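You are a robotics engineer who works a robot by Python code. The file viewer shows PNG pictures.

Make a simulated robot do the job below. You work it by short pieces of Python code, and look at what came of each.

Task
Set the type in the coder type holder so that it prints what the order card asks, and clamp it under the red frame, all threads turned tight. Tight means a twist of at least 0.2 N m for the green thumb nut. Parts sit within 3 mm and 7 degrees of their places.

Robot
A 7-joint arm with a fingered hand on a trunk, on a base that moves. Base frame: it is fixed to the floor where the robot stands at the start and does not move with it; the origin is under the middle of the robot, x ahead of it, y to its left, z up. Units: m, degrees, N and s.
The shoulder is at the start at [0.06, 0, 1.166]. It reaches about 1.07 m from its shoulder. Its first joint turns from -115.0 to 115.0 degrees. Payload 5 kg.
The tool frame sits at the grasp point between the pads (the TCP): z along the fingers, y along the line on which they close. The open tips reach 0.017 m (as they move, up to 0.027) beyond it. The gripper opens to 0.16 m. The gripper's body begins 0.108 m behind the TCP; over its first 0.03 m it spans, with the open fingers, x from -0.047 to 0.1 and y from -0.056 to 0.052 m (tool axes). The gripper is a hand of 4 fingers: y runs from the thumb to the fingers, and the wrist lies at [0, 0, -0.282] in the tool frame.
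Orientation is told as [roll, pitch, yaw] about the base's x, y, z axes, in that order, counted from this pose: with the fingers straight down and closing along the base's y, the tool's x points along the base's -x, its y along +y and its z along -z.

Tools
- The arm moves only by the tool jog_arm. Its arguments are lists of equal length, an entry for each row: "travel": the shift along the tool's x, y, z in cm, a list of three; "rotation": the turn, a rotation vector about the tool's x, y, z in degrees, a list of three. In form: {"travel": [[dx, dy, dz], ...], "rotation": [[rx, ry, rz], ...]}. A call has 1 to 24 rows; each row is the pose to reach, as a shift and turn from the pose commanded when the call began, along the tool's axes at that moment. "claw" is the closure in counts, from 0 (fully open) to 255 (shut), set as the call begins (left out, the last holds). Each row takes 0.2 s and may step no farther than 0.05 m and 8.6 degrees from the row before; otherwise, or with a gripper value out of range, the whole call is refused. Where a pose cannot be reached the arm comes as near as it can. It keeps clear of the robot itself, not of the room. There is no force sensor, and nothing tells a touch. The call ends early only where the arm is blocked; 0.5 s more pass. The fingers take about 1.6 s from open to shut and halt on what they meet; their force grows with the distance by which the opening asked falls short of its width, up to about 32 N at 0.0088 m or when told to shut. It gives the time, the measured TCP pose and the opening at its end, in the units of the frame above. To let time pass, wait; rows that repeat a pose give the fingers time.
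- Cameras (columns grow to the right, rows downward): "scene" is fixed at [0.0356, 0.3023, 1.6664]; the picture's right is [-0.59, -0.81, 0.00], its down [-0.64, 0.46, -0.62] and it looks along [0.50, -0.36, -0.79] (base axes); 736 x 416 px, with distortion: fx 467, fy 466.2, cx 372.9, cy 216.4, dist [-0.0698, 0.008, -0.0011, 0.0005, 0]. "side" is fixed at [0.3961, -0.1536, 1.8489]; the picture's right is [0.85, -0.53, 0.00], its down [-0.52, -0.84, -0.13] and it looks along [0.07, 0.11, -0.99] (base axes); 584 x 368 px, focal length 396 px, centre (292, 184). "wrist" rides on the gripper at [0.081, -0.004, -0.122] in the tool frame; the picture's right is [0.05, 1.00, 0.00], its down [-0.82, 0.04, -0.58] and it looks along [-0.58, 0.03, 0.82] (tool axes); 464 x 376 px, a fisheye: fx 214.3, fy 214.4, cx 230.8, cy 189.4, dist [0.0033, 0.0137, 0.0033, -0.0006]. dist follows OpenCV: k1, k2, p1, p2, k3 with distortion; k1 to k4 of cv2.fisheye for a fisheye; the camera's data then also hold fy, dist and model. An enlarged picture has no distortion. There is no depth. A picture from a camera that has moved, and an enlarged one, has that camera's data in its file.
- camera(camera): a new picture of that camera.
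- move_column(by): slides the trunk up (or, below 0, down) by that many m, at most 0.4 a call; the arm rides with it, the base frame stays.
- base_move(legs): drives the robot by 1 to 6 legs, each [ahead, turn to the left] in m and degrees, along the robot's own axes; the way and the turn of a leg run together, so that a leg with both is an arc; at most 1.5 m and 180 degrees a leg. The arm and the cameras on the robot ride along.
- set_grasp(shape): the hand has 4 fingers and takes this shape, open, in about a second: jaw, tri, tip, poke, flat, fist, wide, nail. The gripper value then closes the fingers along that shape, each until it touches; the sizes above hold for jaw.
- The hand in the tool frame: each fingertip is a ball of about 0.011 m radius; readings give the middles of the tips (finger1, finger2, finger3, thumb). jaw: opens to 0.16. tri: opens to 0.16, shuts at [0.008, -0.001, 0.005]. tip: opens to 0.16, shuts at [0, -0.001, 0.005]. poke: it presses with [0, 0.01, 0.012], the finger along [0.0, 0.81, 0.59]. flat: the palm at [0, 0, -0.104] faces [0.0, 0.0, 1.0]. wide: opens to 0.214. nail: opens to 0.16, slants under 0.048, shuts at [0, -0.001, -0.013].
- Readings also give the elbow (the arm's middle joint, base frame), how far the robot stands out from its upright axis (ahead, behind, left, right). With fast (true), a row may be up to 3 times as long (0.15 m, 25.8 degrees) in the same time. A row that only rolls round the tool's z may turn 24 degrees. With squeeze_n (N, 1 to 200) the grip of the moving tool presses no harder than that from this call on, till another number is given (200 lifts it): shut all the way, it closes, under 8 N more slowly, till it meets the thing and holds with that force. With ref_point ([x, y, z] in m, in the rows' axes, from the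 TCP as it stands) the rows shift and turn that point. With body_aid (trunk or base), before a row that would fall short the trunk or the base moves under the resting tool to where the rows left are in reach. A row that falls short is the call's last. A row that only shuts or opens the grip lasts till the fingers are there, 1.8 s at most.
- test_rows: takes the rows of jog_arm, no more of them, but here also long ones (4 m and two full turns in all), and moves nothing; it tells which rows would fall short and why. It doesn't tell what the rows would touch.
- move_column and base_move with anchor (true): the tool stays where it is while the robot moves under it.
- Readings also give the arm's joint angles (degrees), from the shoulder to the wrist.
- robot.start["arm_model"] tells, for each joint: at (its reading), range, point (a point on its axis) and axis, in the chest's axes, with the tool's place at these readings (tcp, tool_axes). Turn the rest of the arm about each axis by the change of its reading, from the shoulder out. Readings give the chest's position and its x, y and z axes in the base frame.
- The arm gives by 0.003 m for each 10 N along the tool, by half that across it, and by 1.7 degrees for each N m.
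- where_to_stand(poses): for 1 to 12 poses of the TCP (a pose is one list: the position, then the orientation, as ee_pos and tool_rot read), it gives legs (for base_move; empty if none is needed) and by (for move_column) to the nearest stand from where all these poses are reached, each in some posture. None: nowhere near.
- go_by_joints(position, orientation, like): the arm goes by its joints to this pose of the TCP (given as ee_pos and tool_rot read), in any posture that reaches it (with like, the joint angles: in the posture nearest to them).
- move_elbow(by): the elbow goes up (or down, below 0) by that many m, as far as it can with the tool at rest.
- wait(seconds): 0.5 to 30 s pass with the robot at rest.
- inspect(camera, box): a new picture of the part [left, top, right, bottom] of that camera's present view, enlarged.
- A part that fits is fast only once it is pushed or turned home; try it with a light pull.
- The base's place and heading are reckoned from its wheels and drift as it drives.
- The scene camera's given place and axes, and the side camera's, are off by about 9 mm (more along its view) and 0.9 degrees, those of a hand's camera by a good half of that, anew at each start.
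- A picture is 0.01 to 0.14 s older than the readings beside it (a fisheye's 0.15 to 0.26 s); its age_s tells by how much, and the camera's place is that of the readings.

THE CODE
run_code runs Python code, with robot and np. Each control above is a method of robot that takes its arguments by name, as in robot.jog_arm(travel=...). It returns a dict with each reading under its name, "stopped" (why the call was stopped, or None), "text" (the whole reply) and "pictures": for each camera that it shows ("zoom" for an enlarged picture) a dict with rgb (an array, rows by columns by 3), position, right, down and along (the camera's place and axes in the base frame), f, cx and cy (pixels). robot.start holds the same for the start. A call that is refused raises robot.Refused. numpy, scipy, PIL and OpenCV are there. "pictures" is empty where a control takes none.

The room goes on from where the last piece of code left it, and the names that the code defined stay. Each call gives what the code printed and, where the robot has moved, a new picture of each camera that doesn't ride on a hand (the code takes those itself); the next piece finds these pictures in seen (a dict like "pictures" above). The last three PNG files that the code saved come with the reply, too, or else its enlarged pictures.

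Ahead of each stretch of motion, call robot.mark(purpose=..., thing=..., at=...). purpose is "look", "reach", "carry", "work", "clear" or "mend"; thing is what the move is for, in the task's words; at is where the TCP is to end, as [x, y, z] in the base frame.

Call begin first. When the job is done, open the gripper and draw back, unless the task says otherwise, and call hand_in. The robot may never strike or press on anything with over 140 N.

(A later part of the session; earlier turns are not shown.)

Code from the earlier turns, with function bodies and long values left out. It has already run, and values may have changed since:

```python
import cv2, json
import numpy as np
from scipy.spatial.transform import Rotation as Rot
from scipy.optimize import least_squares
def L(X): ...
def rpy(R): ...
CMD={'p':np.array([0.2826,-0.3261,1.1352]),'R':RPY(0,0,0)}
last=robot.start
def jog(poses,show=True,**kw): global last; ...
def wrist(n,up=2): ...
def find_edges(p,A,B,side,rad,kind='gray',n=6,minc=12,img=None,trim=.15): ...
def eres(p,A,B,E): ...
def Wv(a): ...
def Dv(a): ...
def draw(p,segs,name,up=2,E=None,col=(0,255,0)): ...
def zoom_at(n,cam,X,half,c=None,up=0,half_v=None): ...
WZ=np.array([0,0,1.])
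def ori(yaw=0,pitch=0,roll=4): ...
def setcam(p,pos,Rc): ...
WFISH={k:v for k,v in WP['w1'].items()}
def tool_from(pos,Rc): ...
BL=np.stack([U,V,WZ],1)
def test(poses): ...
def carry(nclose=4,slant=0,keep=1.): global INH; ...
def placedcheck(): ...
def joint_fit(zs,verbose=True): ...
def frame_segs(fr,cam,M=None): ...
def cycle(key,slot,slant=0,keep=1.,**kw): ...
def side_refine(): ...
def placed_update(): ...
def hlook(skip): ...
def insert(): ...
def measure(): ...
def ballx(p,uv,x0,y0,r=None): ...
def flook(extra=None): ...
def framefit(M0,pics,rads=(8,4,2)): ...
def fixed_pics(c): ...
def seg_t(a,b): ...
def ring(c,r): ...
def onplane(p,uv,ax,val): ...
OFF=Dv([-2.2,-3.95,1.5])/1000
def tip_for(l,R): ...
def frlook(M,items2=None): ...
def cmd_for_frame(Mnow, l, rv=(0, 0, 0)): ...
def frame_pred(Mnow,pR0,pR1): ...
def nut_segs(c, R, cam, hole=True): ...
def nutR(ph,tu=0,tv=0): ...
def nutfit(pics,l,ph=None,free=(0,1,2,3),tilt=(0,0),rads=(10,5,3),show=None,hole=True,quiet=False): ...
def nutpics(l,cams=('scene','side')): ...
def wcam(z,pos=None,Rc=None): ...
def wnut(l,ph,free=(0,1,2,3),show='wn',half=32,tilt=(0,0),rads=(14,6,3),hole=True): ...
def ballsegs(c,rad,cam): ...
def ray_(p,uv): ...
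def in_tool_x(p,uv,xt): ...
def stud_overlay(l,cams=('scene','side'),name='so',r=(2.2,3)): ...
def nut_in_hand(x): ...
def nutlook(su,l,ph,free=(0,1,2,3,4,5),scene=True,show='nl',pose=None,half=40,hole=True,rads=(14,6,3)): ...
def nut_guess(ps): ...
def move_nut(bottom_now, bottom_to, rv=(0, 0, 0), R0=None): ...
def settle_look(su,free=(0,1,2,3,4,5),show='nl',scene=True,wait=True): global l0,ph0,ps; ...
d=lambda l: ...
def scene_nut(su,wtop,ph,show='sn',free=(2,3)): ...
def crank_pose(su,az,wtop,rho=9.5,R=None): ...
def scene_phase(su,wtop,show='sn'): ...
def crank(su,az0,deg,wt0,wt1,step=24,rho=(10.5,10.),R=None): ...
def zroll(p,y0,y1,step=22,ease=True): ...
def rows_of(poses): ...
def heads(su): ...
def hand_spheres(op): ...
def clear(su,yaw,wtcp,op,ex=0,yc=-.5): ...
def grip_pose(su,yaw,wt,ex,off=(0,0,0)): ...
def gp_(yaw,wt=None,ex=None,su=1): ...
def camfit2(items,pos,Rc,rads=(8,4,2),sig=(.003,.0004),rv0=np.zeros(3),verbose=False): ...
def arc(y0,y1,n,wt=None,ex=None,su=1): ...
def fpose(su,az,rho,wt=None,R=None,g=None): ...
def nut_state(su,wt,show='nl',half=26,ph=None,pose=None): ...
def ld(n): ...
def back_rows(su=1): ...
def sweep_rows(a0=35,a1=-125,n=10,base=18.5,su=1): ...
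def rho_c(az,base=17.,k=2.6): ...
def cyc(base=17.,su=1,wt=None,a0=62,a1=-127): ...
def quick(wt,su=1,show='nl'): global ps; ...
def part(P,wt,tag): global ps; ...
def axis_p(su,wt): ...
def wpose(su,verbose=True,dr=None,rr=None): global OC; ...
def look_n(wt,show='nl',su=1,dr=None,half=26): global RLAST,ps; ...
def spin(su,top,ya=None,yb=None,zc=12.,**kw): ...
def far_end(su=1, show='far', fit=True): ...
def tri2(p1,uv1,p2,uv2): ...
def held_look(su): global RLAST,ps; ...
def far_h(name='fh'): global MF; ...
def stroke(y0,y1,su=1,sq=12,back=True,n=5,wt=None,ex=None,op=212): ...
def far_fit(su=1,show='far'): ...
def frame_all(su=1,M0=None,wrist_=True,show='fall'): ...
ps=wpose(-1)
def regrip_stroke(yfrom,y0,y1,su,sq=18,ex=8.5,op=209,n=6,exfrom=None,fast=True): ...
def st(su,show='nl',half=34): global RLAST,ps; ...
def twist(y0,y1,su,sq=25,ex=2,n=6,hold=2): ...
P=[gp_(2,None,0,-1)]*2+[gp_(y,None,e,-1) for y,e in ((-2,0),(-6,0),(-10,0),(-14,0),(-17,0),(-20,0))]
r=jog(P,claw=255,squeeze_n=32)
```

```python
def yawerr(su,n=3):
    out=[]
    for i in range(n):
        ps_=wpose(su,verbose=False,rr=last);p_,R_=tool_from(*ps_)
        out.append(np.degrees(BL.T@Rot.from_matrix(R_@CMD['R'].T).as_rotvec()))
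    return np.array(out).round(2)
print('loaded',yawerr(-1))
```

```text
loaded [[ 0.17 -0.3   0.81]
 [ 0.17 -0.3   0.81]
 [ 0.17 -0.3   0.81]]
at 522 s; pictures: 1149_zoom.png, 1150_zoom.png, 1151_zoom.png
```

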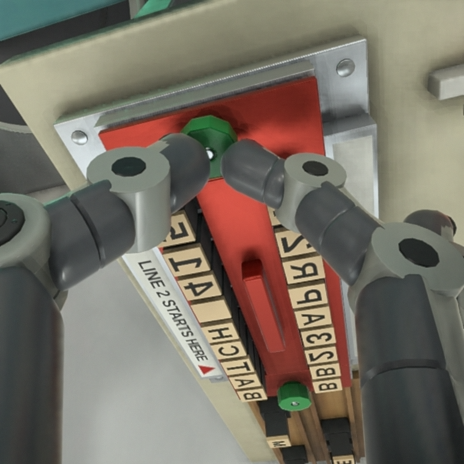

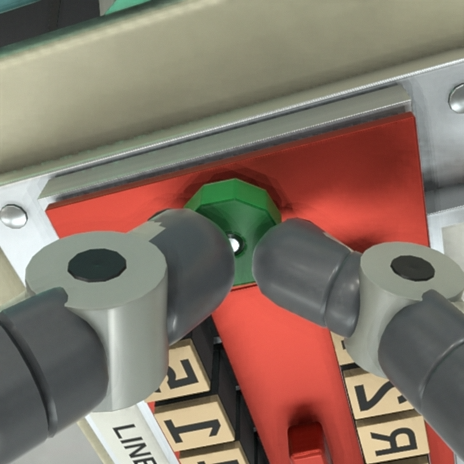

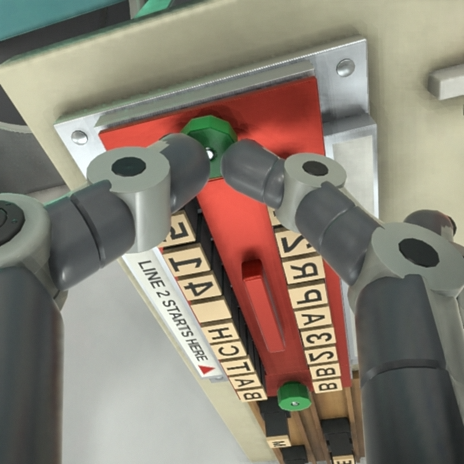

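```python
robot.mark(purpose='clear',thing='green thumb nut',at=list(map(float,gp_(-20,34,0,-1)[0])))
r=jog([gp_(-20,27,0,-1),gp_(-20,30,0,-1),gp_(-20,34,0,-1)],claw=207)
print('unloaded yaw err',round(r['tool_rot'][2]-rpy(CMD['R'])[2],2),r['gripper_width'])
print('unloaded',yawerr(-1,1))
print(st(-1,half=30))
```

```text
t 523.2 stop None L [-120.4    3.9   34. ] err [ 0.1 -0.4  1.8] rot [ 0.  -0.4  0.1] w 0.0323 j [-73.5, 10.7, -47.2, 128.8, -2.9, 52.0, -8.4]
unloaded yaw err 0.15 0.0323
unloaded [[ 0.1  -0.29  0.19]]
true TCP [-123.14   -0.9    34.09] cmd [-122.73    0.27   33.7 ]
nut top by stud 19.87 (14), by landmarks 19.93, phase 27.1, fit [-122.8    -0.07   21.13]
(np.float64(19.867315008308687), np.float64(19.931970328233906), np.float64(27.072751995262855))
at 523 s; pictures: scene, side, nl.png
```

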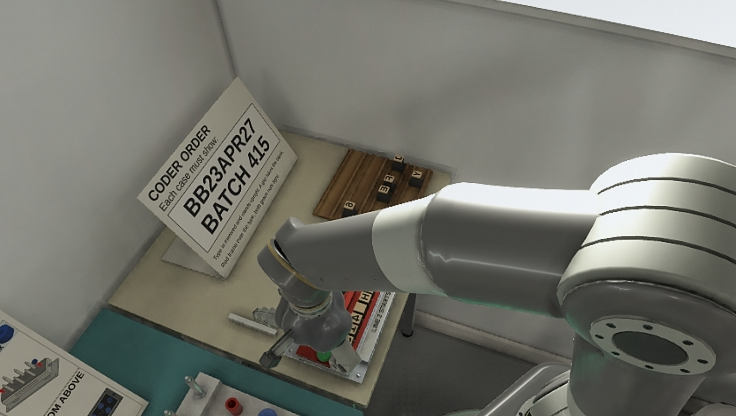

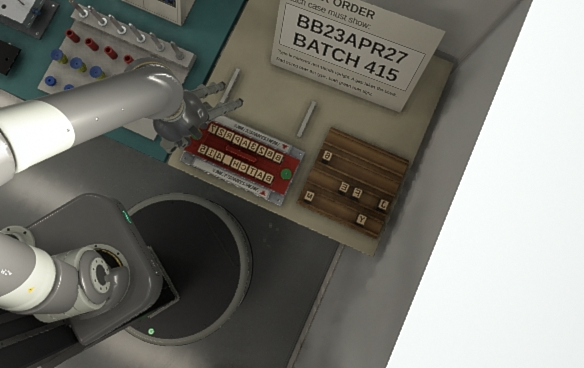

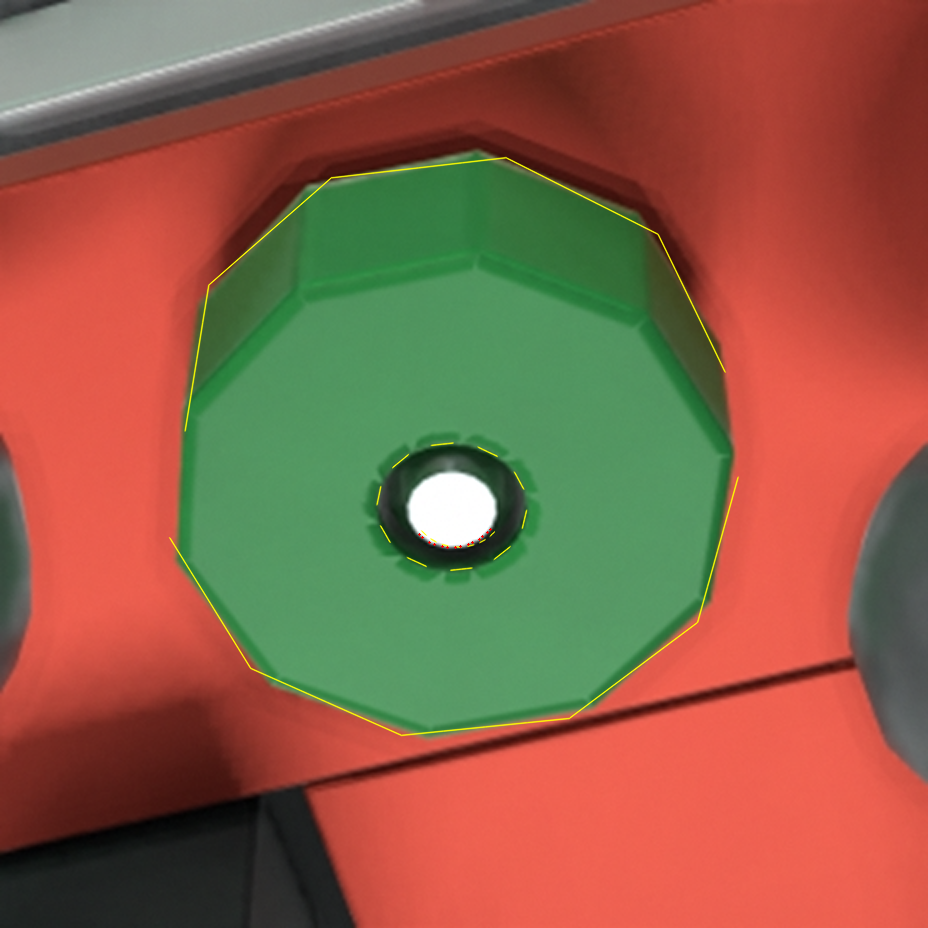

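```python
def nut_state(su,wt,show='nl',half=26,ph=None,pose=None):
    pos,Rc=pose or ps;l=np.array([su*122,0,wt],float)
    z=zoom_at('wnz','wrist',Wv(l-[0,0,3]),half,c=setcam(WFISH,pos,Rc));p=setcam(z,pos,Rc)
    x=nutfit([(p,z)],l,ph,free=(0,1,3),rads=(14,7,4),quiet=True)
    cands=[]
    for dp in (0,-12,-6,6,12,18):
        y=nutfit([(p,z)],x[:3],x[3]+dp,free=(0,1,2,3),rads=(8,5,3),quiet=True)
        A,B,S=nut_segs(Wv(y[:3]),nutR(y[3]),pos)[:3]
        cands.append(y)
    print('phase candidates',[round(c[3]%36,1) for c in cands])
    return cands,p,z,pos
```

```text
at 523 s; pictures: none, as the robot has not moved
```

```python
def nut_state(su,wt,show='nl',half=26,ph=None,pose=None):
    pos,Rc=pose or ps;l=np.array([su*122,0,wt],float)
    z=zoom_at('wnz','wrist',Wv(l-[0,0,3]),half,c=setcam(WFISH,pos,Rc));p=setcam(z,pos,Rc)
    x0=nutfit([(p,z)],l,ph,free=(0,1,3),rads=(14,7,4),quiet=True)
    best=None
    for dp in range(0,36,4):
        y=nutfit([(p,z)],x0[:3],x0[3]+dp,free=(0,1,2,3),rads=(6,4,3),quiet=True)
        sg=nut_segs(Wv(y[:3]),nutR(y[3]),pos,False)
        E=find_edges(p,*sg,3,'green',n=8,img=z,minc=10);sc=(abs(eres(p,*sg[:2],E))<.6).sum() if len(E) else 0
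        if best is None or sc>best[0]: best=(sc,y)
    x=best[1]
    los=L(Wv(x[:3]))-L(pos);hd=los[:2]/np.linalg.norm(los[:2]);a0=np.arctan2(hd[1],hd[0])
    def ssg(c):
        a=a0+np.radians(np.linspace(-50,50,7));D=np.stack([np.cos(a),np.sin(a),0*a],1);T=np.cross([0,0,1],D);P=c+D*2.05
        return Wv(P-T*.15),Wv(P+T*.15),Dv(-D)
    c=x[:3]+los*(20-x[2])/los[2];E=[]
    for rad in(8,4,3):
        E=find_edges(p,*ssg(c),rad,'gray',n=2,img=z,minc=4)
        if len(E)<4: break
        s=least_squares(lambda t:eres(p,*ssg(c+np.r_[hd*t[0],0])[:2],E),[0.],loss='cauchy');c=c+np.r_[hd*s.x[0],0]
    t=((c-x[:3])[:2]@hd)/np.linalg.norm(los[:2]);w_st=x[2]+t*los[2]
    if show: draw(p,[nut_segs(Wv(x[:3]),nutR(x[3]),pos)[:2],ssg(c)[:2]],show,up=2,E=E,col=(255,255,0))
    print('nut top by stud %.2f (%d), phase %.1f, inliers %d, fit'%(w_st,len(E),x[3]%36,best[0]),x[:3].round(2));return round(w_st,2),round(x[3]%36,1)
print(st(-1,half=30))
```

```text
true TCP [-123.14   -0.91   34.1 ] cmd [-122.73    0.27   33.7 ]
nut top by stud 19.82 (14), phase 32.9, inliers 64, fit [-122.98   -0.04   21.39]
(np.float64(19.82), np.float64(32.9))
at 523 s; pictures: nl.png
```

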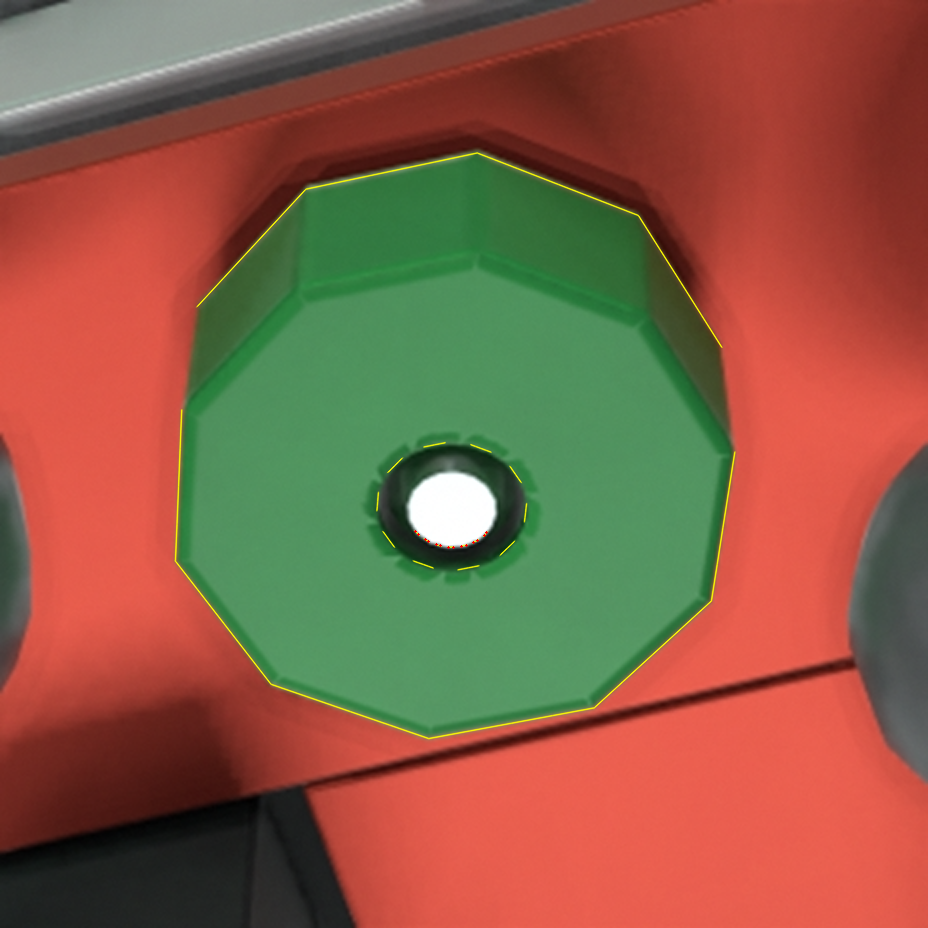

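```python
robot.mark(purpose='reach',thing='green thumb nut',at=list(map(float,gp_(12,24.2,0,-1)[0])))
P=[gp_(y,w,0,-1) for y,w in ((-12,32),(-4,29.5),(4,27),(10,25),(12,24.2))]
r=jog(P)
print('yaw err',round(r['tool_rot'][2]-rpy(CMD['R'])[2],2),r['gripper_width'])
robot.mark(purpose='work',thing='green thumb nut',at=list(map(float,gp_(-16,24.2,0,-1)[0])))
P=[gp_(12,24.2,0,-1)]*2+arc(12,-16,7,24.2,0,-1)
r=jog(P,claw=255,squeeze_n=28)
print(r['fingertips'][1],r['fingertips'][3],'yaw lag',round(r['tool_rot'][2]-rpy(CMD['R'])[2],2))
print('loaded',yawerr(-1,1))
print(st(-1,half=34))
```

```text
t 524.7 stop None L [-119.6    4.8   22.7] err [1.2 0.6 0.3] rot [-0.3 -0.1  0.1] w 0.0309 j [-66.7, 11.0, -40.1, 129.0, -3.0, 50.4, -39.3]
yaw err 0.15 0.0309
t 527.0 stop None L [-119.7    4.9   22.6] err [0.9 0.7 0.2] rot [-0.2 -0.3  0.6] w 0.0212 j [-72.0, 12.0, -45.8, 129.1, -1.2, 50.5, -13.6]
[-0.0005, 0.0188, 0.0067] [0.0001, -0.0222, 0.0032] yaw lag 0.65
loaded [[ 0.1  -0.29  0.37]]
true TCP [-121.35    3.04   24.14] cmd [-122.76    0.28   23.9 ]
nut top by stud 19.87 (14), phase 27.7, inliers 41, fit [-120.92    2.99   20.58]
(np.float64(19.87), np.float64(27.7))
at 527 s; pictures: scene, side, nl.png
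```

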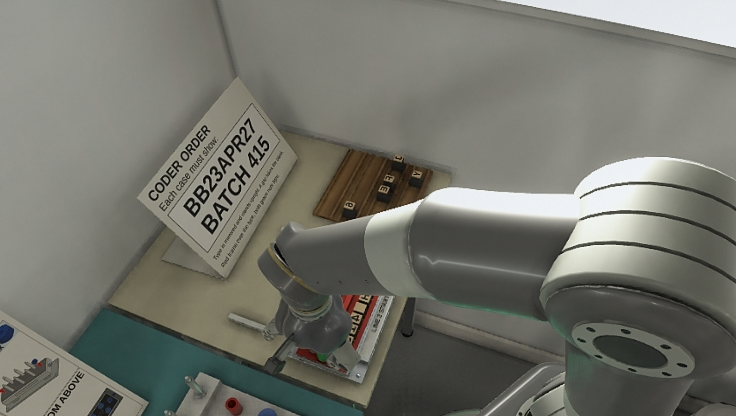

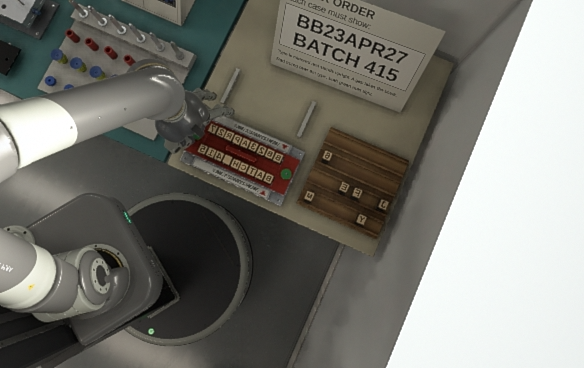

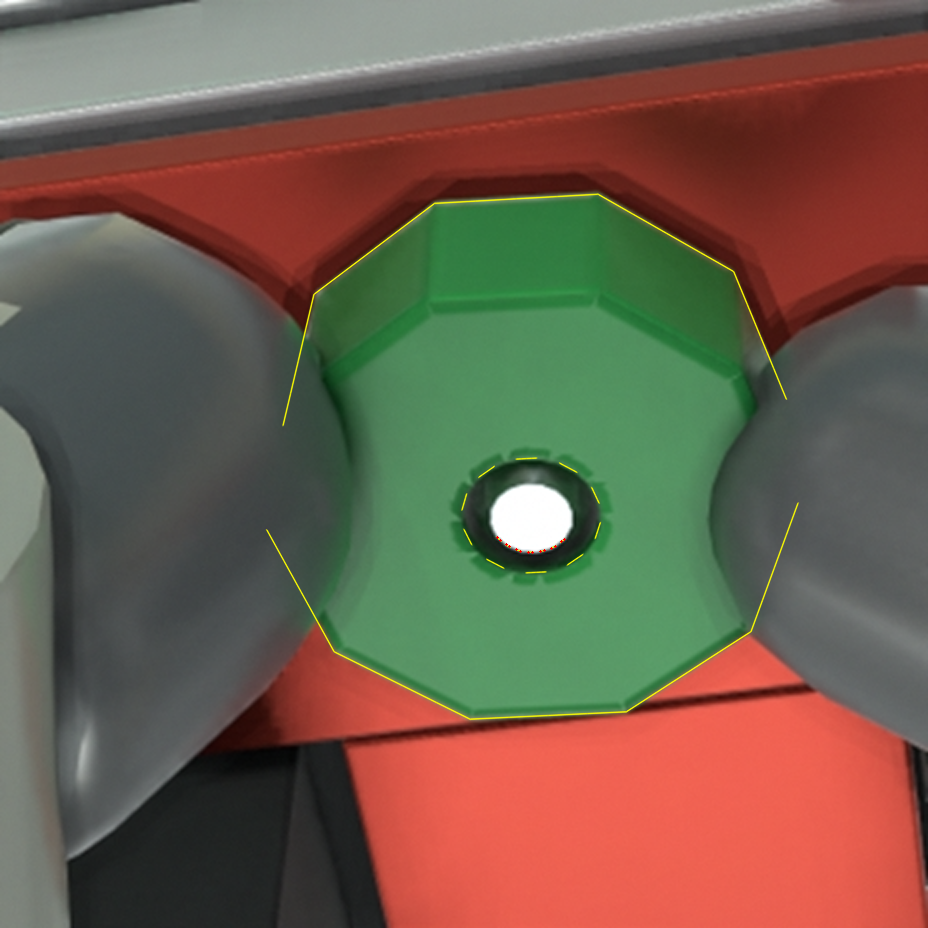

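```python
print([(y,round(clear(1,y,24.8,30,4),1),round(clear(1,y,24.8,20,4),1)) for y in (-154,-158,-162,-180,-198,-202,-206)])
p0=CMD['p'].copy()
Pup=[gp_(-16,24.2,0,-1)]*1+[gp_(-16,30,0,-1),gp_(-16,42,0,-1)]
OC=np.array([1.,0,-1.2])
pa=Pup[-1][0];pb,Rb=gp_(-158,44,4,1)
n=16;Pm=[]
for i in range(1,n+1):
    t=i/n;s=t*t*(3-2*t)*.6+.4*t
    Pm.append((pa+(pb-pa)*s+WZ*.024*np.sin(np.pi*t)**.6,ori(-16+(-158+16)*s,0,0)))
P=Pup+Pm+[gp_(-158,33,4,1),gp_(-158,27,4,1),gp_(-158,24.8,4,1)]
print([tuple(L(p+OFF).round(0)) for p,_ in P])
print(test(P))
```

```text
[(-154, np.float64(2.5), np.float64(4.5)), (-158, np.float64(4.6), np.float64(6.3)), (-162, np.float64(6.7), np.float64(7.8)), (-180, np.float64(15.9), np.float64(15.9)), (-198, np.float64(4.1), np.float64(5.2)), (-202, np.float64(1.9), np.float64(3.0)), (-206, np.float64(1.5), np.float64(1.5))]
[(np.float64(-123.0), np.float64(0.0), np.float64(24.0)), (np.float64(-123.0), np.float64(0.0), np.float64(30.0)), (np.float64(-123.0), np.float64(0.0), np.float64(42.0)), (np.float64(-115.0), np.float64(0.0), np.float64(51.0)), (np.float64(-104.0), np.float64(0.0), np.float64(55.0)), (np.float64(-90.0), np.float64(0.0), np.float64(59.0)), (np.float64(-74.0), np.float64(0.0), np.float64(61.0)), (np.float64(-57.0), np.float64(0.0), np.float64(63.0)), (np.float64(-38.0), np.float64(1.0), np.float64(65.0)), (np.float64(-18.0), np.float64(1.0), np.float64(66.0)), (np.float64(2.0), np.float64(1.0), np.float64(66.0)), (np.float64(22.0), np.float64(1.0), np.float64(66.0)), (np.float64(42.0), np.float64(1.0), np.float64(65.0)), (np.float64(61.0), np.float64(1.0), np.float64(64.0)), (np.float64(79.0), np.float64(1.0), np.float64(62.0)), (np.float64(94.0), np.float64(1.0), np.float64(60.0)), (np.float64(108.0), np.float64(1.0), np.float64(56.0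)), (np.float64(119.0), np.float64(1.0), np.float64(52.0)), (np.float64(127.0), np.float64(1.0), np.float64(43.0)), (np.float64(127.0), np.float64(1.0), np.float64(32.0)), (np.float64(127.0), np.float64(1.0), np.float64(26.0)), (np.float64(127.0), np.float64(1.0), np.float64(24.0))]
every row is in reach
at 527 s; pictures: scene, side
```

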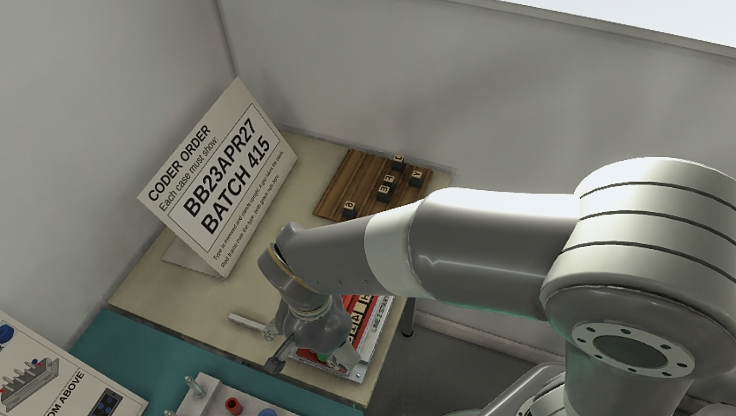

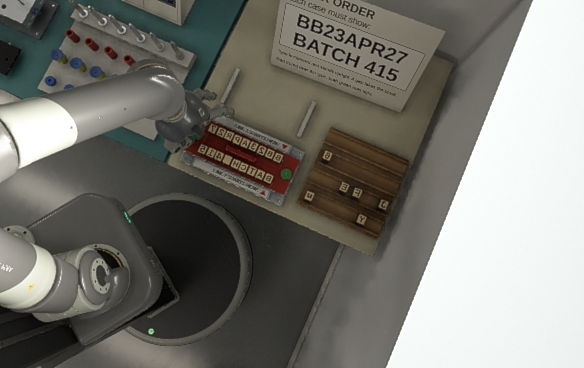

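```python
robot.mark(purpose='reach',thing='green thumb nut',at=list(map(float,gp_(-158,24.8,4,1)[0])))
r=jog(Pup+Pm,claw=208,fast=True)
print(r['fingertips'])
print(st(1,half=26))
```

```text
t 531.9 stop None L [130.    3.9  42.3] err [ 0.9 -1.1  1. ] rot [ 0.2 -0.1 -0.1] w 0.0278 j [-53.0, 37.3, -70.6, 112.6, 21.0, 71.4, 68.4]
[[0.0306, 0.1241, -0.015], [0.0001, 0.0248, 0.0059], [-0.0302, 0.1245, -0.0148], [0.0005, -0.0263, 0.004]]
true TCP [126.31   0.46  44.76] cmd [126.9    1.03  42.8 ]
nut top by stud 19.62 (14), phase 27.8, inliers 72, fit [122.51  -0.15  21.58]
(np.float64(19.62), np.float64(27.8))
at 532 s; pictures: scene, side, nl.png
```

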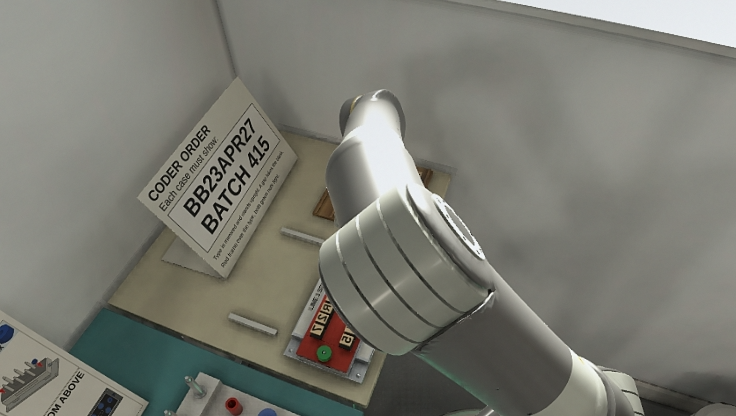

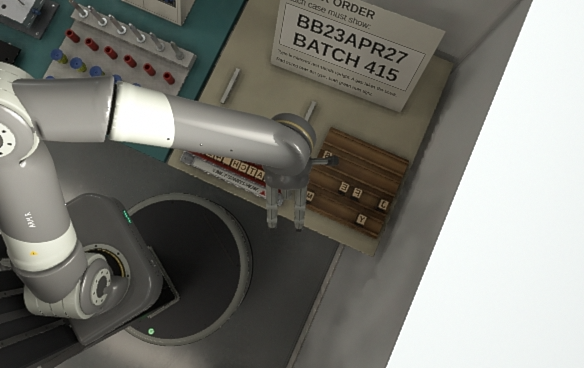

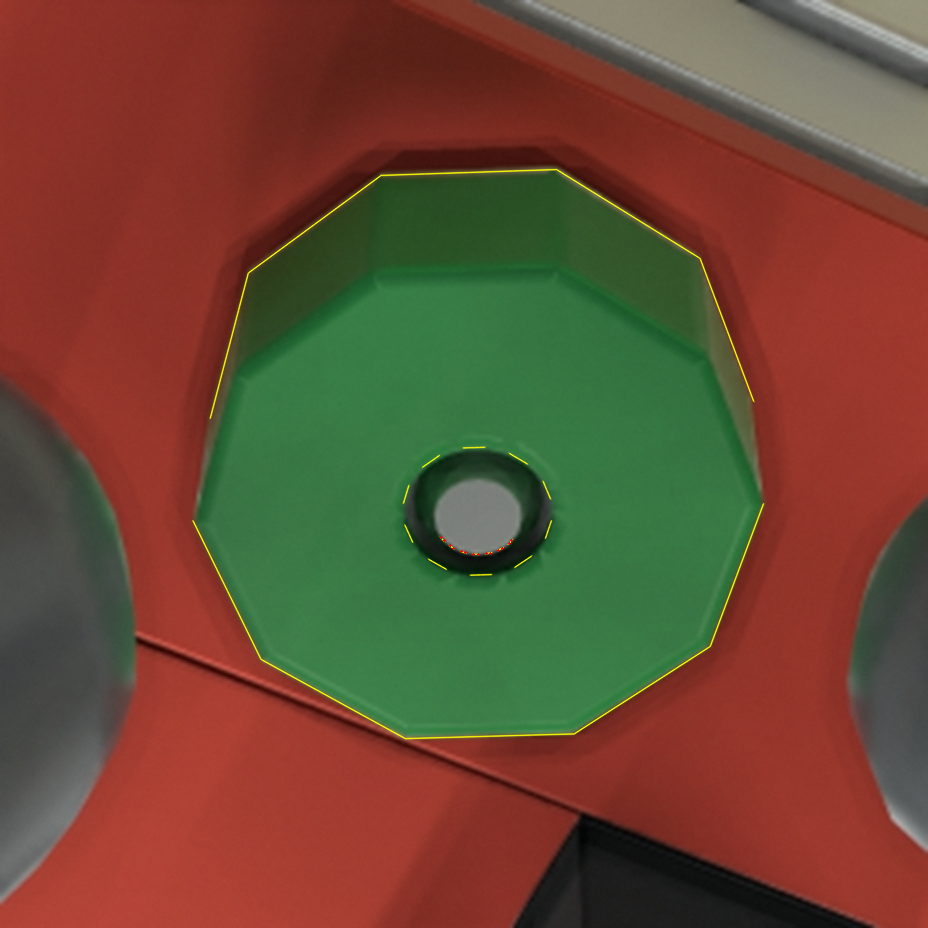

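```python
r=jog([gp_(-158,35,3,1),gp_(-158,28,2.5,1),gp_(-158,24.8,2.5,1)],claw=204)
print('yaw err',round(r['tool_rot'][2]-rpy(CMD['R'])[2],2),r['gripper_width'])
robot.mark(purpose='work',thing='green thumb nut',at=list(map(float,gp_(-198,24.8,2,1)[0])))
P=[gp_(-158,24.8,2.5,1)]*2+arc(-158,-198,7,24.8,2,1)
r=jog(P,claw=255,squeeze_n=24)
print(r['fingertips'][1],r['fingertips'][3],'yaw lag',round(r['tool_rot'][2]-rpy(CMD['R'])[2],2))
print('loaded',yawerr(1,1))
print(st(1,half=34))
```

```text
t 532.8 stop None L [128.3   5.5  24.1] err [0.6 1.1 2. ] rot [ 0.2 -0.1  0. ] w 0.0304 j [-52.0, 38.7, -68.9, 113.8, 23.8, 68.9, 67.8]
yaw err 0.05 0.0304
t 535.6 stop None L [133.3   0.2  23.3] err [ 6.3 -2.7  1.2] rot [0.  0.6 0. ] w 0.0183 j [-55.8, 47.5, -78.0, 114.1, 30.5, 76.5, 97.6]
[-0.0004, 0.0166, 0.0051] [0.0003, -0.0197, 0.0031] yaw lag 0.05
loaded [[ 0.16 -0.3   1.47]]
true TCP [129.77  -4.38  23.79] cmd [124.75  -1.09  23.6 ]
nut top by stud 19.75 (14), phase 25.9, inliers 40, fit [121.55  -1.37  19.93]
(np.float64(19.75), np.float64(25.9))
at 536 s; pictures: scene, side, nl.png
```

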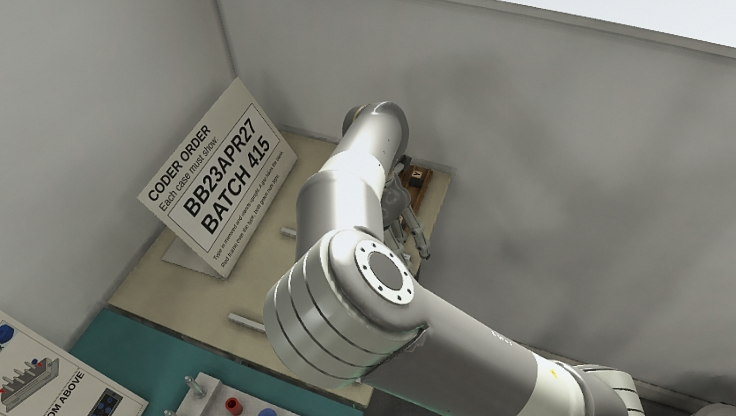

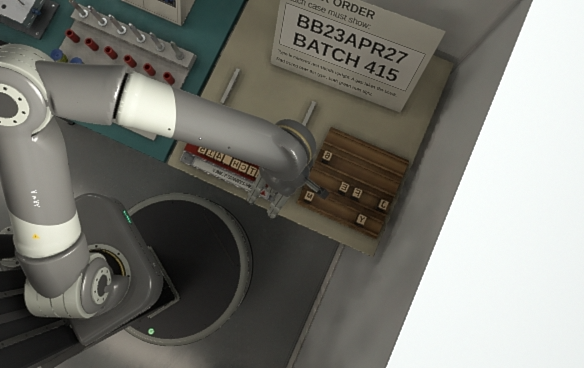

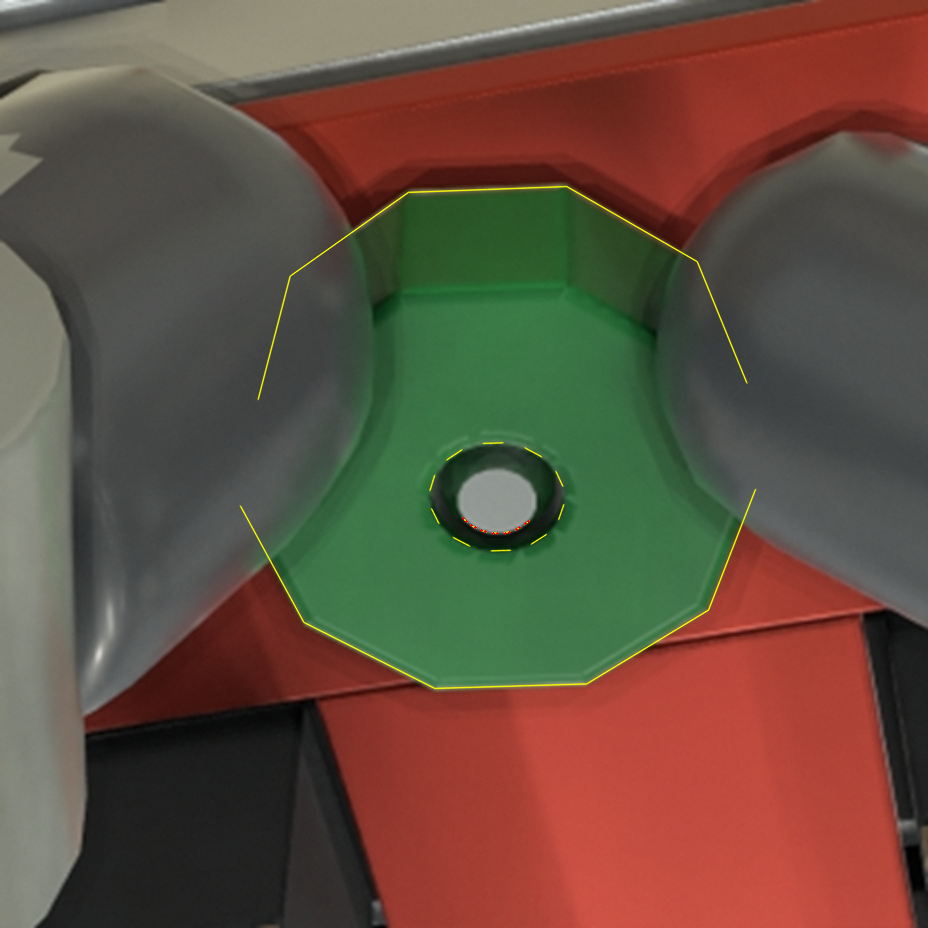

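```python
print([(y,round(clear(1,y,24.6,31,-.5),1)) for y in (-168,-172,-190,-194)])
robot.mark(purpose='work',thing='green thumb nut',at=list(map(float,gp_(-192,24.6,-.5,1)[0])))
P=[gp_(-198,24.8,2,1)]*2+[gp_(y,24.6,e,1) for y,e in ((-191,1.5),(-184,.5),(-177,-.3),(-172,-.5))]
r=jog(P,claw=206)
print('yaw err',round(r['tool_rot'][2]-rpy(CMD['R'])[2],2),r['gripper_width'])
print('unloaded',yawerr(1,1))
print(st(1,show='nl0',half=30))
P=[gp_(-172,24.6,-.5,1)]*2+arc(-172,-192,5,24.6,-.5,1)
r=jog(P,claw=255,squeeze_n=28)
print(r['fingertips'][1],r['fingertips'][3],'yaw lag',round(r['tool_rot'][2]-rpy(CMD['R'])[2],2))
print('loaded',yawerr(1,1))
print(st(1,half=34))
```

```text
[(-168, np.float64(5.3)), (-172, np.float64(7.4)), (-190, np.float64(5.8)), (-194, np.float64(2.9))]
t 537.8 stop None L [126.    2.6  24.6] err [ 1.2 -0.8  2.7] rot [0.2 0.2 0.2] w 0.0303 j [-54.3, 41.2, -72.2, 114.4, 26.4, 70.9, 78.7]
yaw err 0.25 0.0303
unloaded [[ 0.11 -0.3   0.06]]
true TCP [120.28  -0.23  21.31] cmd [122.57  -0.56  23.4 ]
nut top by stud 19.85 (14), phase 30.6, inliers 68, fit [120.24   0.68  17.3 ]
(np.float64(19.85), np.float64(30.6))
t 539.6 stop None L [125.8   2.6  24.1] err [ 1.2 -0.9  2.2] rot [-0.1  0.2  0.4] w 0.0204 j [-56.2, 45.7, -76.6, 114.6, 29.9, 74.9, 93.5]
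[0.0, 0.0198, 0.0058] [0.0002, -0.0222, 0.0032] yaw lag 0.45
loaded [[ 0.11 -0.34  1.72]]
true TCP [120.69  -0.47  23.44] cmd [122.41  -0.39  23.4 ]
nut top by stud 19.73 (14), phase 26.7, inliers 50, fit [121.06  -0.45  20.02]
(np.float64(19.73), np.float64(26.7))
at 540 s; pictures: scene, side, nl0.png, nl.png
```

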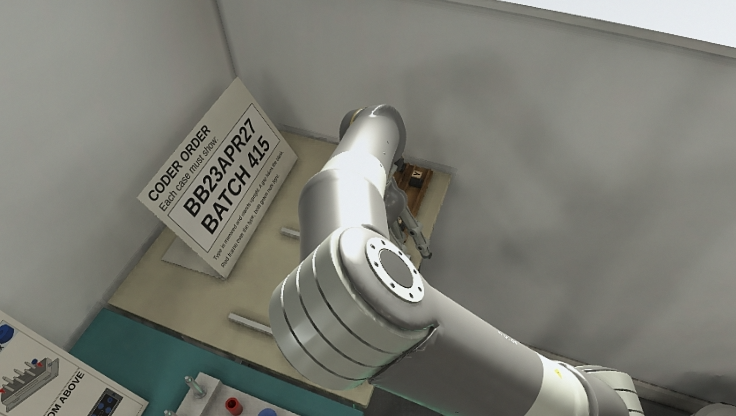

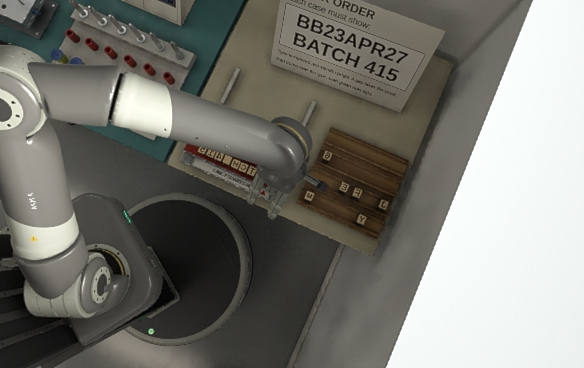

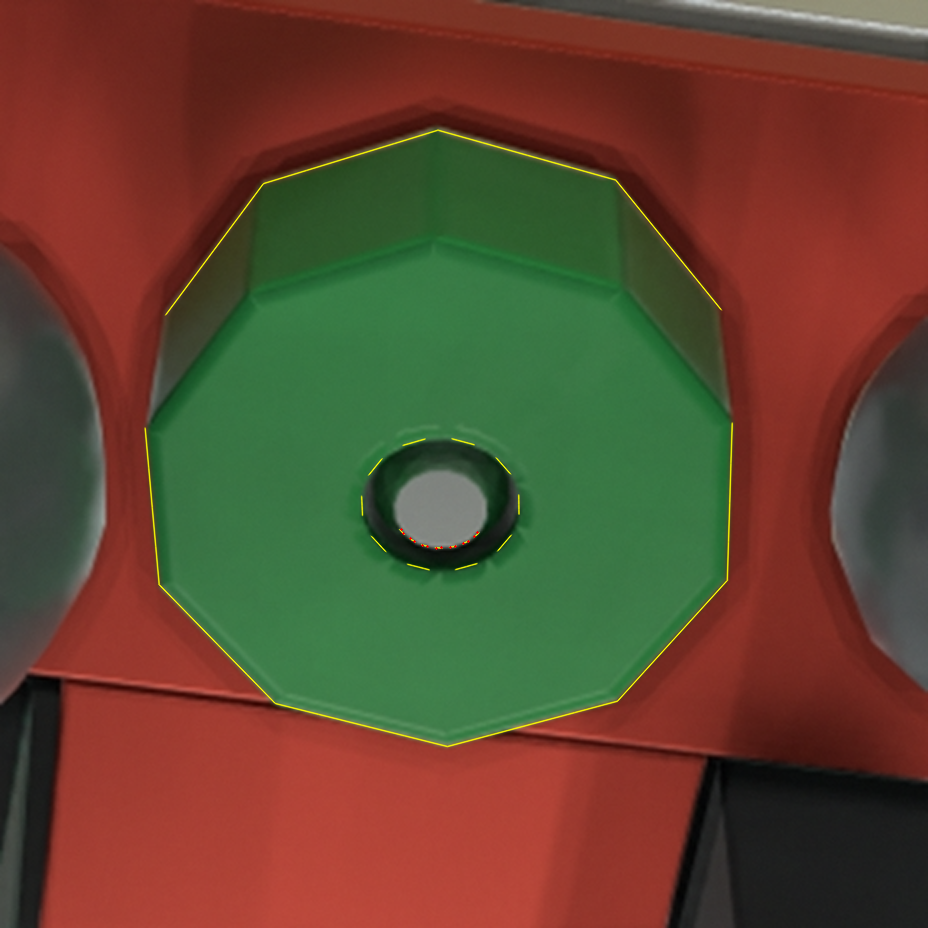

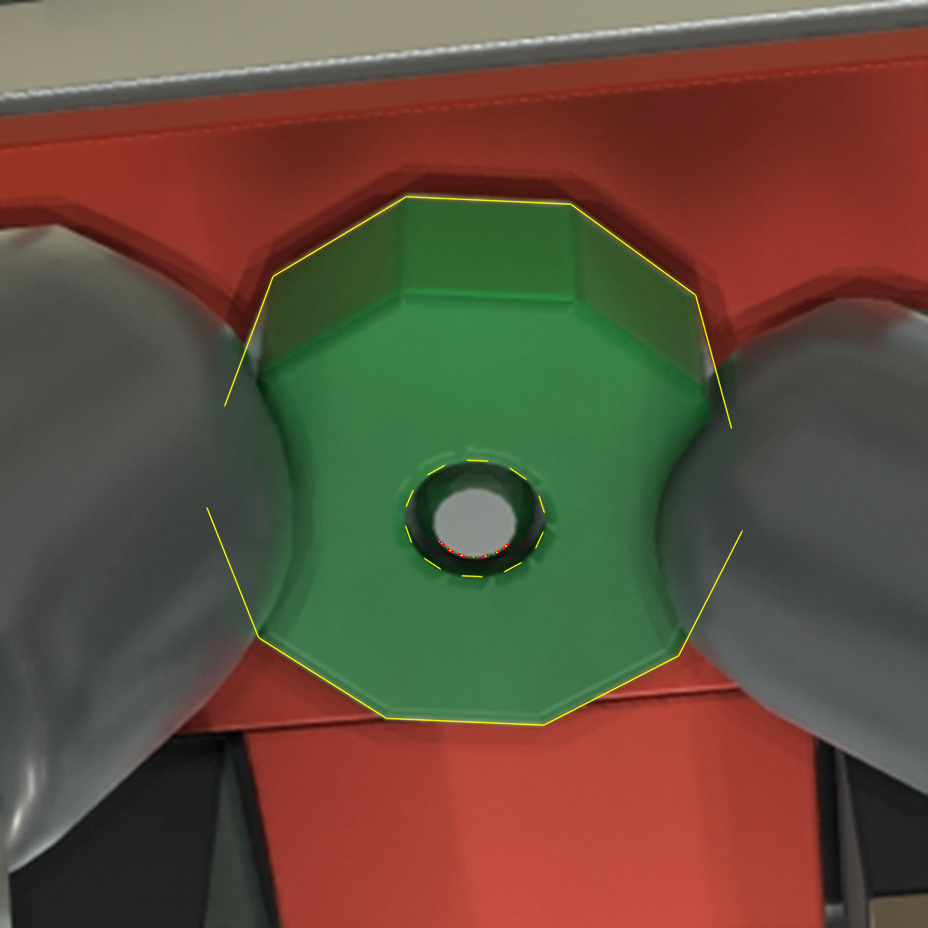

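```python
r=robot.wait(seconds=.5);print(r['tool_rot'],rpy(CMD['R']).round(2),r['joint angles'],r['fingertips'])
wl=wrist('a3')
```

```text
[0.0, 0.4, 112.2] [  0.     0.   111.65] [-56.2, 45.7, -76.5, 114.6, 29.8, 74.9, 93.4] [[0.0303, 0.098, 0.004], [0.0, 0.0198, 0.0058], [-0.03, 0.098, 0.0024], [0.0002, -0.0222, 0.0032]]
at 540 s; pictures: scene, side, a3.png
```

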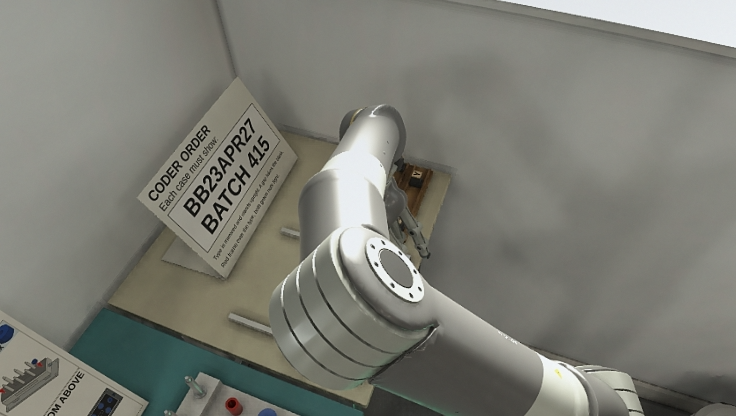

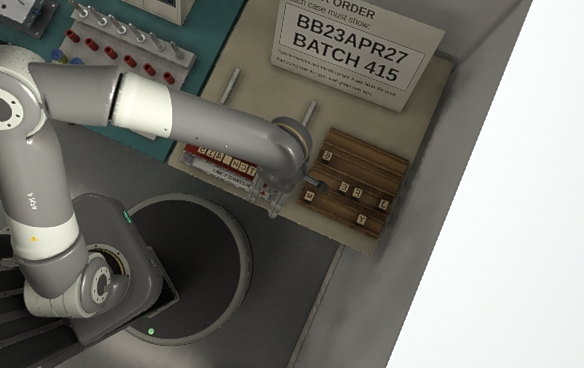

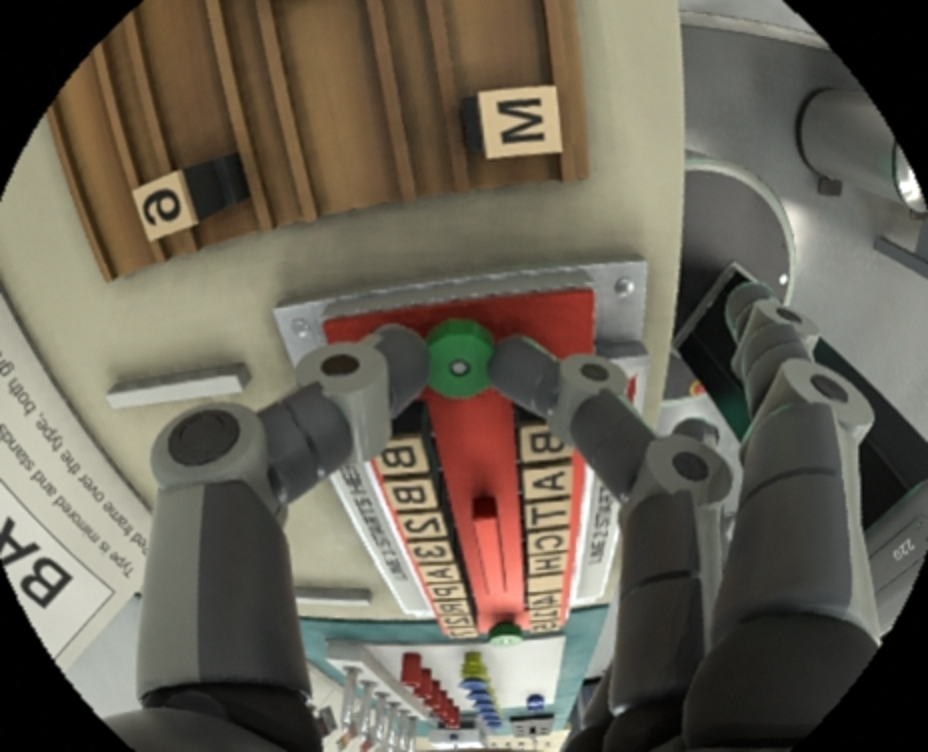

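```python
BOX={'M':([232,36,290,84],115),'six':([60,74,126,124],160),'bin':([392,36,456,110],1150),'cups':([190,320,280,368],430),'far':([200,358,290,376],1200),
     'card':([4,200,70,310],300),'base':([344,70,402,135],1130),'row':([252,212,286,300],190),'bar':([50,176,128,208],225),'riv':([296,126,328,158],185)}
def snap(): return {k:robot.inspect(camera='wrist',box=b)['pictures']['zoom'] for k,(b,_) in BOX.items()}
S1=snap()
robot.mark(purpose='clear',thing='green thumb nut',at=list(map(float,gp_(-192,24.6,-.5,1)[0])))
r=jog([gp_(-192,24.6,-.5,1)]*2,claw=206)
print(r['tool_rot'],rpy(CMD['R']).round(2))
S2=snap()
def springback(S1,S2):
    rowsA=[];rhs=[];names=[]
    w1,w2=S1['M'],S2['M']
    for k,(b,dist) in BOX.items():
        a,c=S1[k],S2[k]
        g1=cv2.cvtColor(a['rgb'],cv2.COLOR_RGB2GRAY);g2=cv2.cvtColor(c['rgb'],cv2.COLOR_RGB2GRAY)
        pts=cv2.goodFeaturesToTrack(g1,30,.08,12)
        if pts is None: continue
        q,ok,er=cv2.calcOpticalFlowPyrLK(g1,g2,pts,None,winSize=(41,41),maxLevel=3)
        pb,ok2,_=cv2.calcOpticalFlowPyrLK(g2,g1,q,None,winSize=(41,41),maxLevel=3)
        m=(ok[:,0]>0)&(np.linalg.norm(pb-pts,axis=2)[:,0]<.5)
        if m.sum()<3: continue
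        dp=np.median((q-pts)[m,0],axis=0);p0=np.median(pts[m,0],axis=0)
        Rr=np.array([a['right'],a['down'],a['along']]).T
        ray=lambda p:(lambda v:v/np.linalg.norm(v))(Rr@np.array([(p[0]-a['cx'])/a['f'],(p[1]-a['cy'])/a['f'],1]))
        n=BL.T@ray(p0);dn=BL.T@ray(p0+dp)-n
        K=np.array([[0,-n[2],n[1]],[n[2],0,-n[0]],[-n[1],n[0],0]])
        rowsA.append(np.c_[K,-(np.eye(3)-np.outer(n,n))/dist]);rhs.append(dn);names.append((k,int(m.sum()),dp.round(1)))
    A=np.concatenate(rowsA);y=np.concatenate(rhs)
    s=least_squares(lambda x:(A@x-y)/5e-4,np.zeros(6),loss='cauchy',x_scale=[1e-3]*3+[1]*3)
    print(names);print('resid deg',np.degrees(np.linalg.norm((A@s.x-y).reshape(-1,3),axis=1)).round(2))
    return np.degrees(s.x[:3]).round(2),s.x[3:].round(2)
print(springback(S1,S2))
wrist('a3')
```

```text
t 541.8 stop None L [125.6   2.6  24.1] err [ 1.  -1.   2.2] rot [ 0.   0.2 -0.1] w 0.0312 j [-56.2, 45.8, -76.6, 114.5, 29.9, 75.0, 93.9]
[0.0, 0.2, 111.6] [  0.     0.   111.65]
[('M', 19, array([-10.1,  -5.3], dtype=float32)), ('six', 7, array([-3.5,  7.5], dtype=float32)), ('bin', 18, array([ 3.7, -5.1], dtype=float32)), ('cups', 29, array([10.7, -0.3], dtype=float32)), ('far', 28, array([10.7, -0.6], dtype=float32)), ('card', 29, array([3.6, 2. ], dtype=float32)), ('base', 11, array([ 4.4, -8.1], dtype=float32)), ('row', 25, array([ 7. , -1.8], dtype=float32)), ('bar', 14, array([-36.4,   6.8], dtype=float32)), ('riv', 10, array([ 0.6, -7.8], dtype=float32))]
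resid deg [0.01 0.02 0.07 0.06 0.04 0.02 0.01 0.07 1.83 0.02]
(array([-0.01,  0.06, -0.6 ]), array([-0.14, -0.79, -0.39]))
at 542 s; pictures: scene, side, a3.png
```

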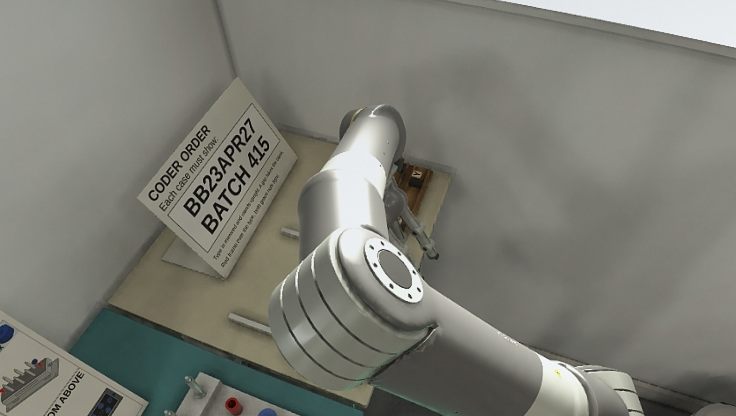

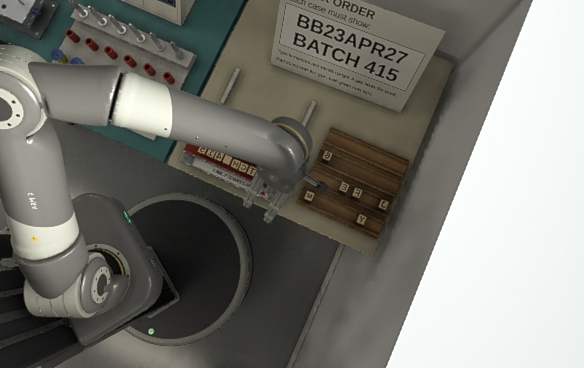

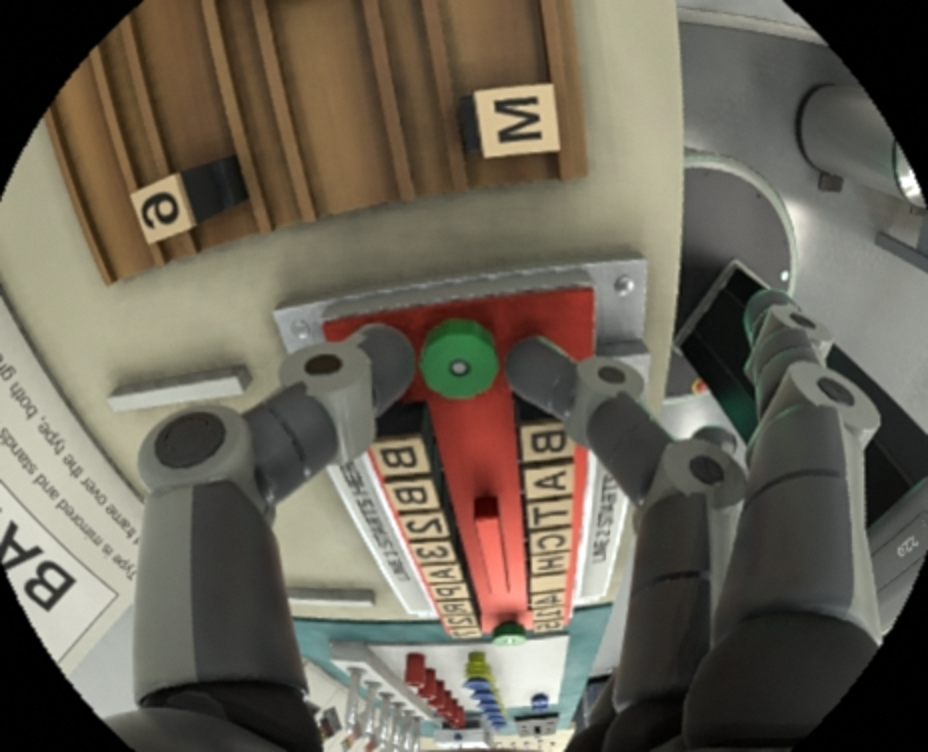

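```python
R_=ori(-192,0,0);p0=CMD['p'].copy()
pe=Wv([150,-70,200])-OFF
robot.mark(purpose='clear',thing='green thumb nut',at=list(map(float,pe)))
P1=[(p0+WZ*h,R_) for h in (.008,.022,.042)]
p1=P1[-1][0]
P2=[(p1+(pe-p1)*np.array([t*t,t*t,t]),R_) for t in (.15,.33,.52,.7,.85,.95,1)]
print(test(P1+P2))
r=jog(P1)
r=jog(P2,claw=0,squeeze_n=200)
wrist('a3')
```

```text
every row is in reach
t 542.9 stop None L [125.1   3.9  65.9] err [0.5 0.4 2. ] rot [-0.1  0.3 -0.1] w 0.0311 j [-58.5, 42.7, -80.6, 112.3, 23.7, 79.6, 95.2]
t 544.8 stop None L [151.4 -66.1 199.3] err [-0.8 -0.   0.8] rot [-0.1  0.1  0. ] w 0.1592 j [-65.1, 30.0, -96.4, 107.4, 2.7, 93.1, 91.3]
at 545 s; pictures: scene, side, a3.png
```

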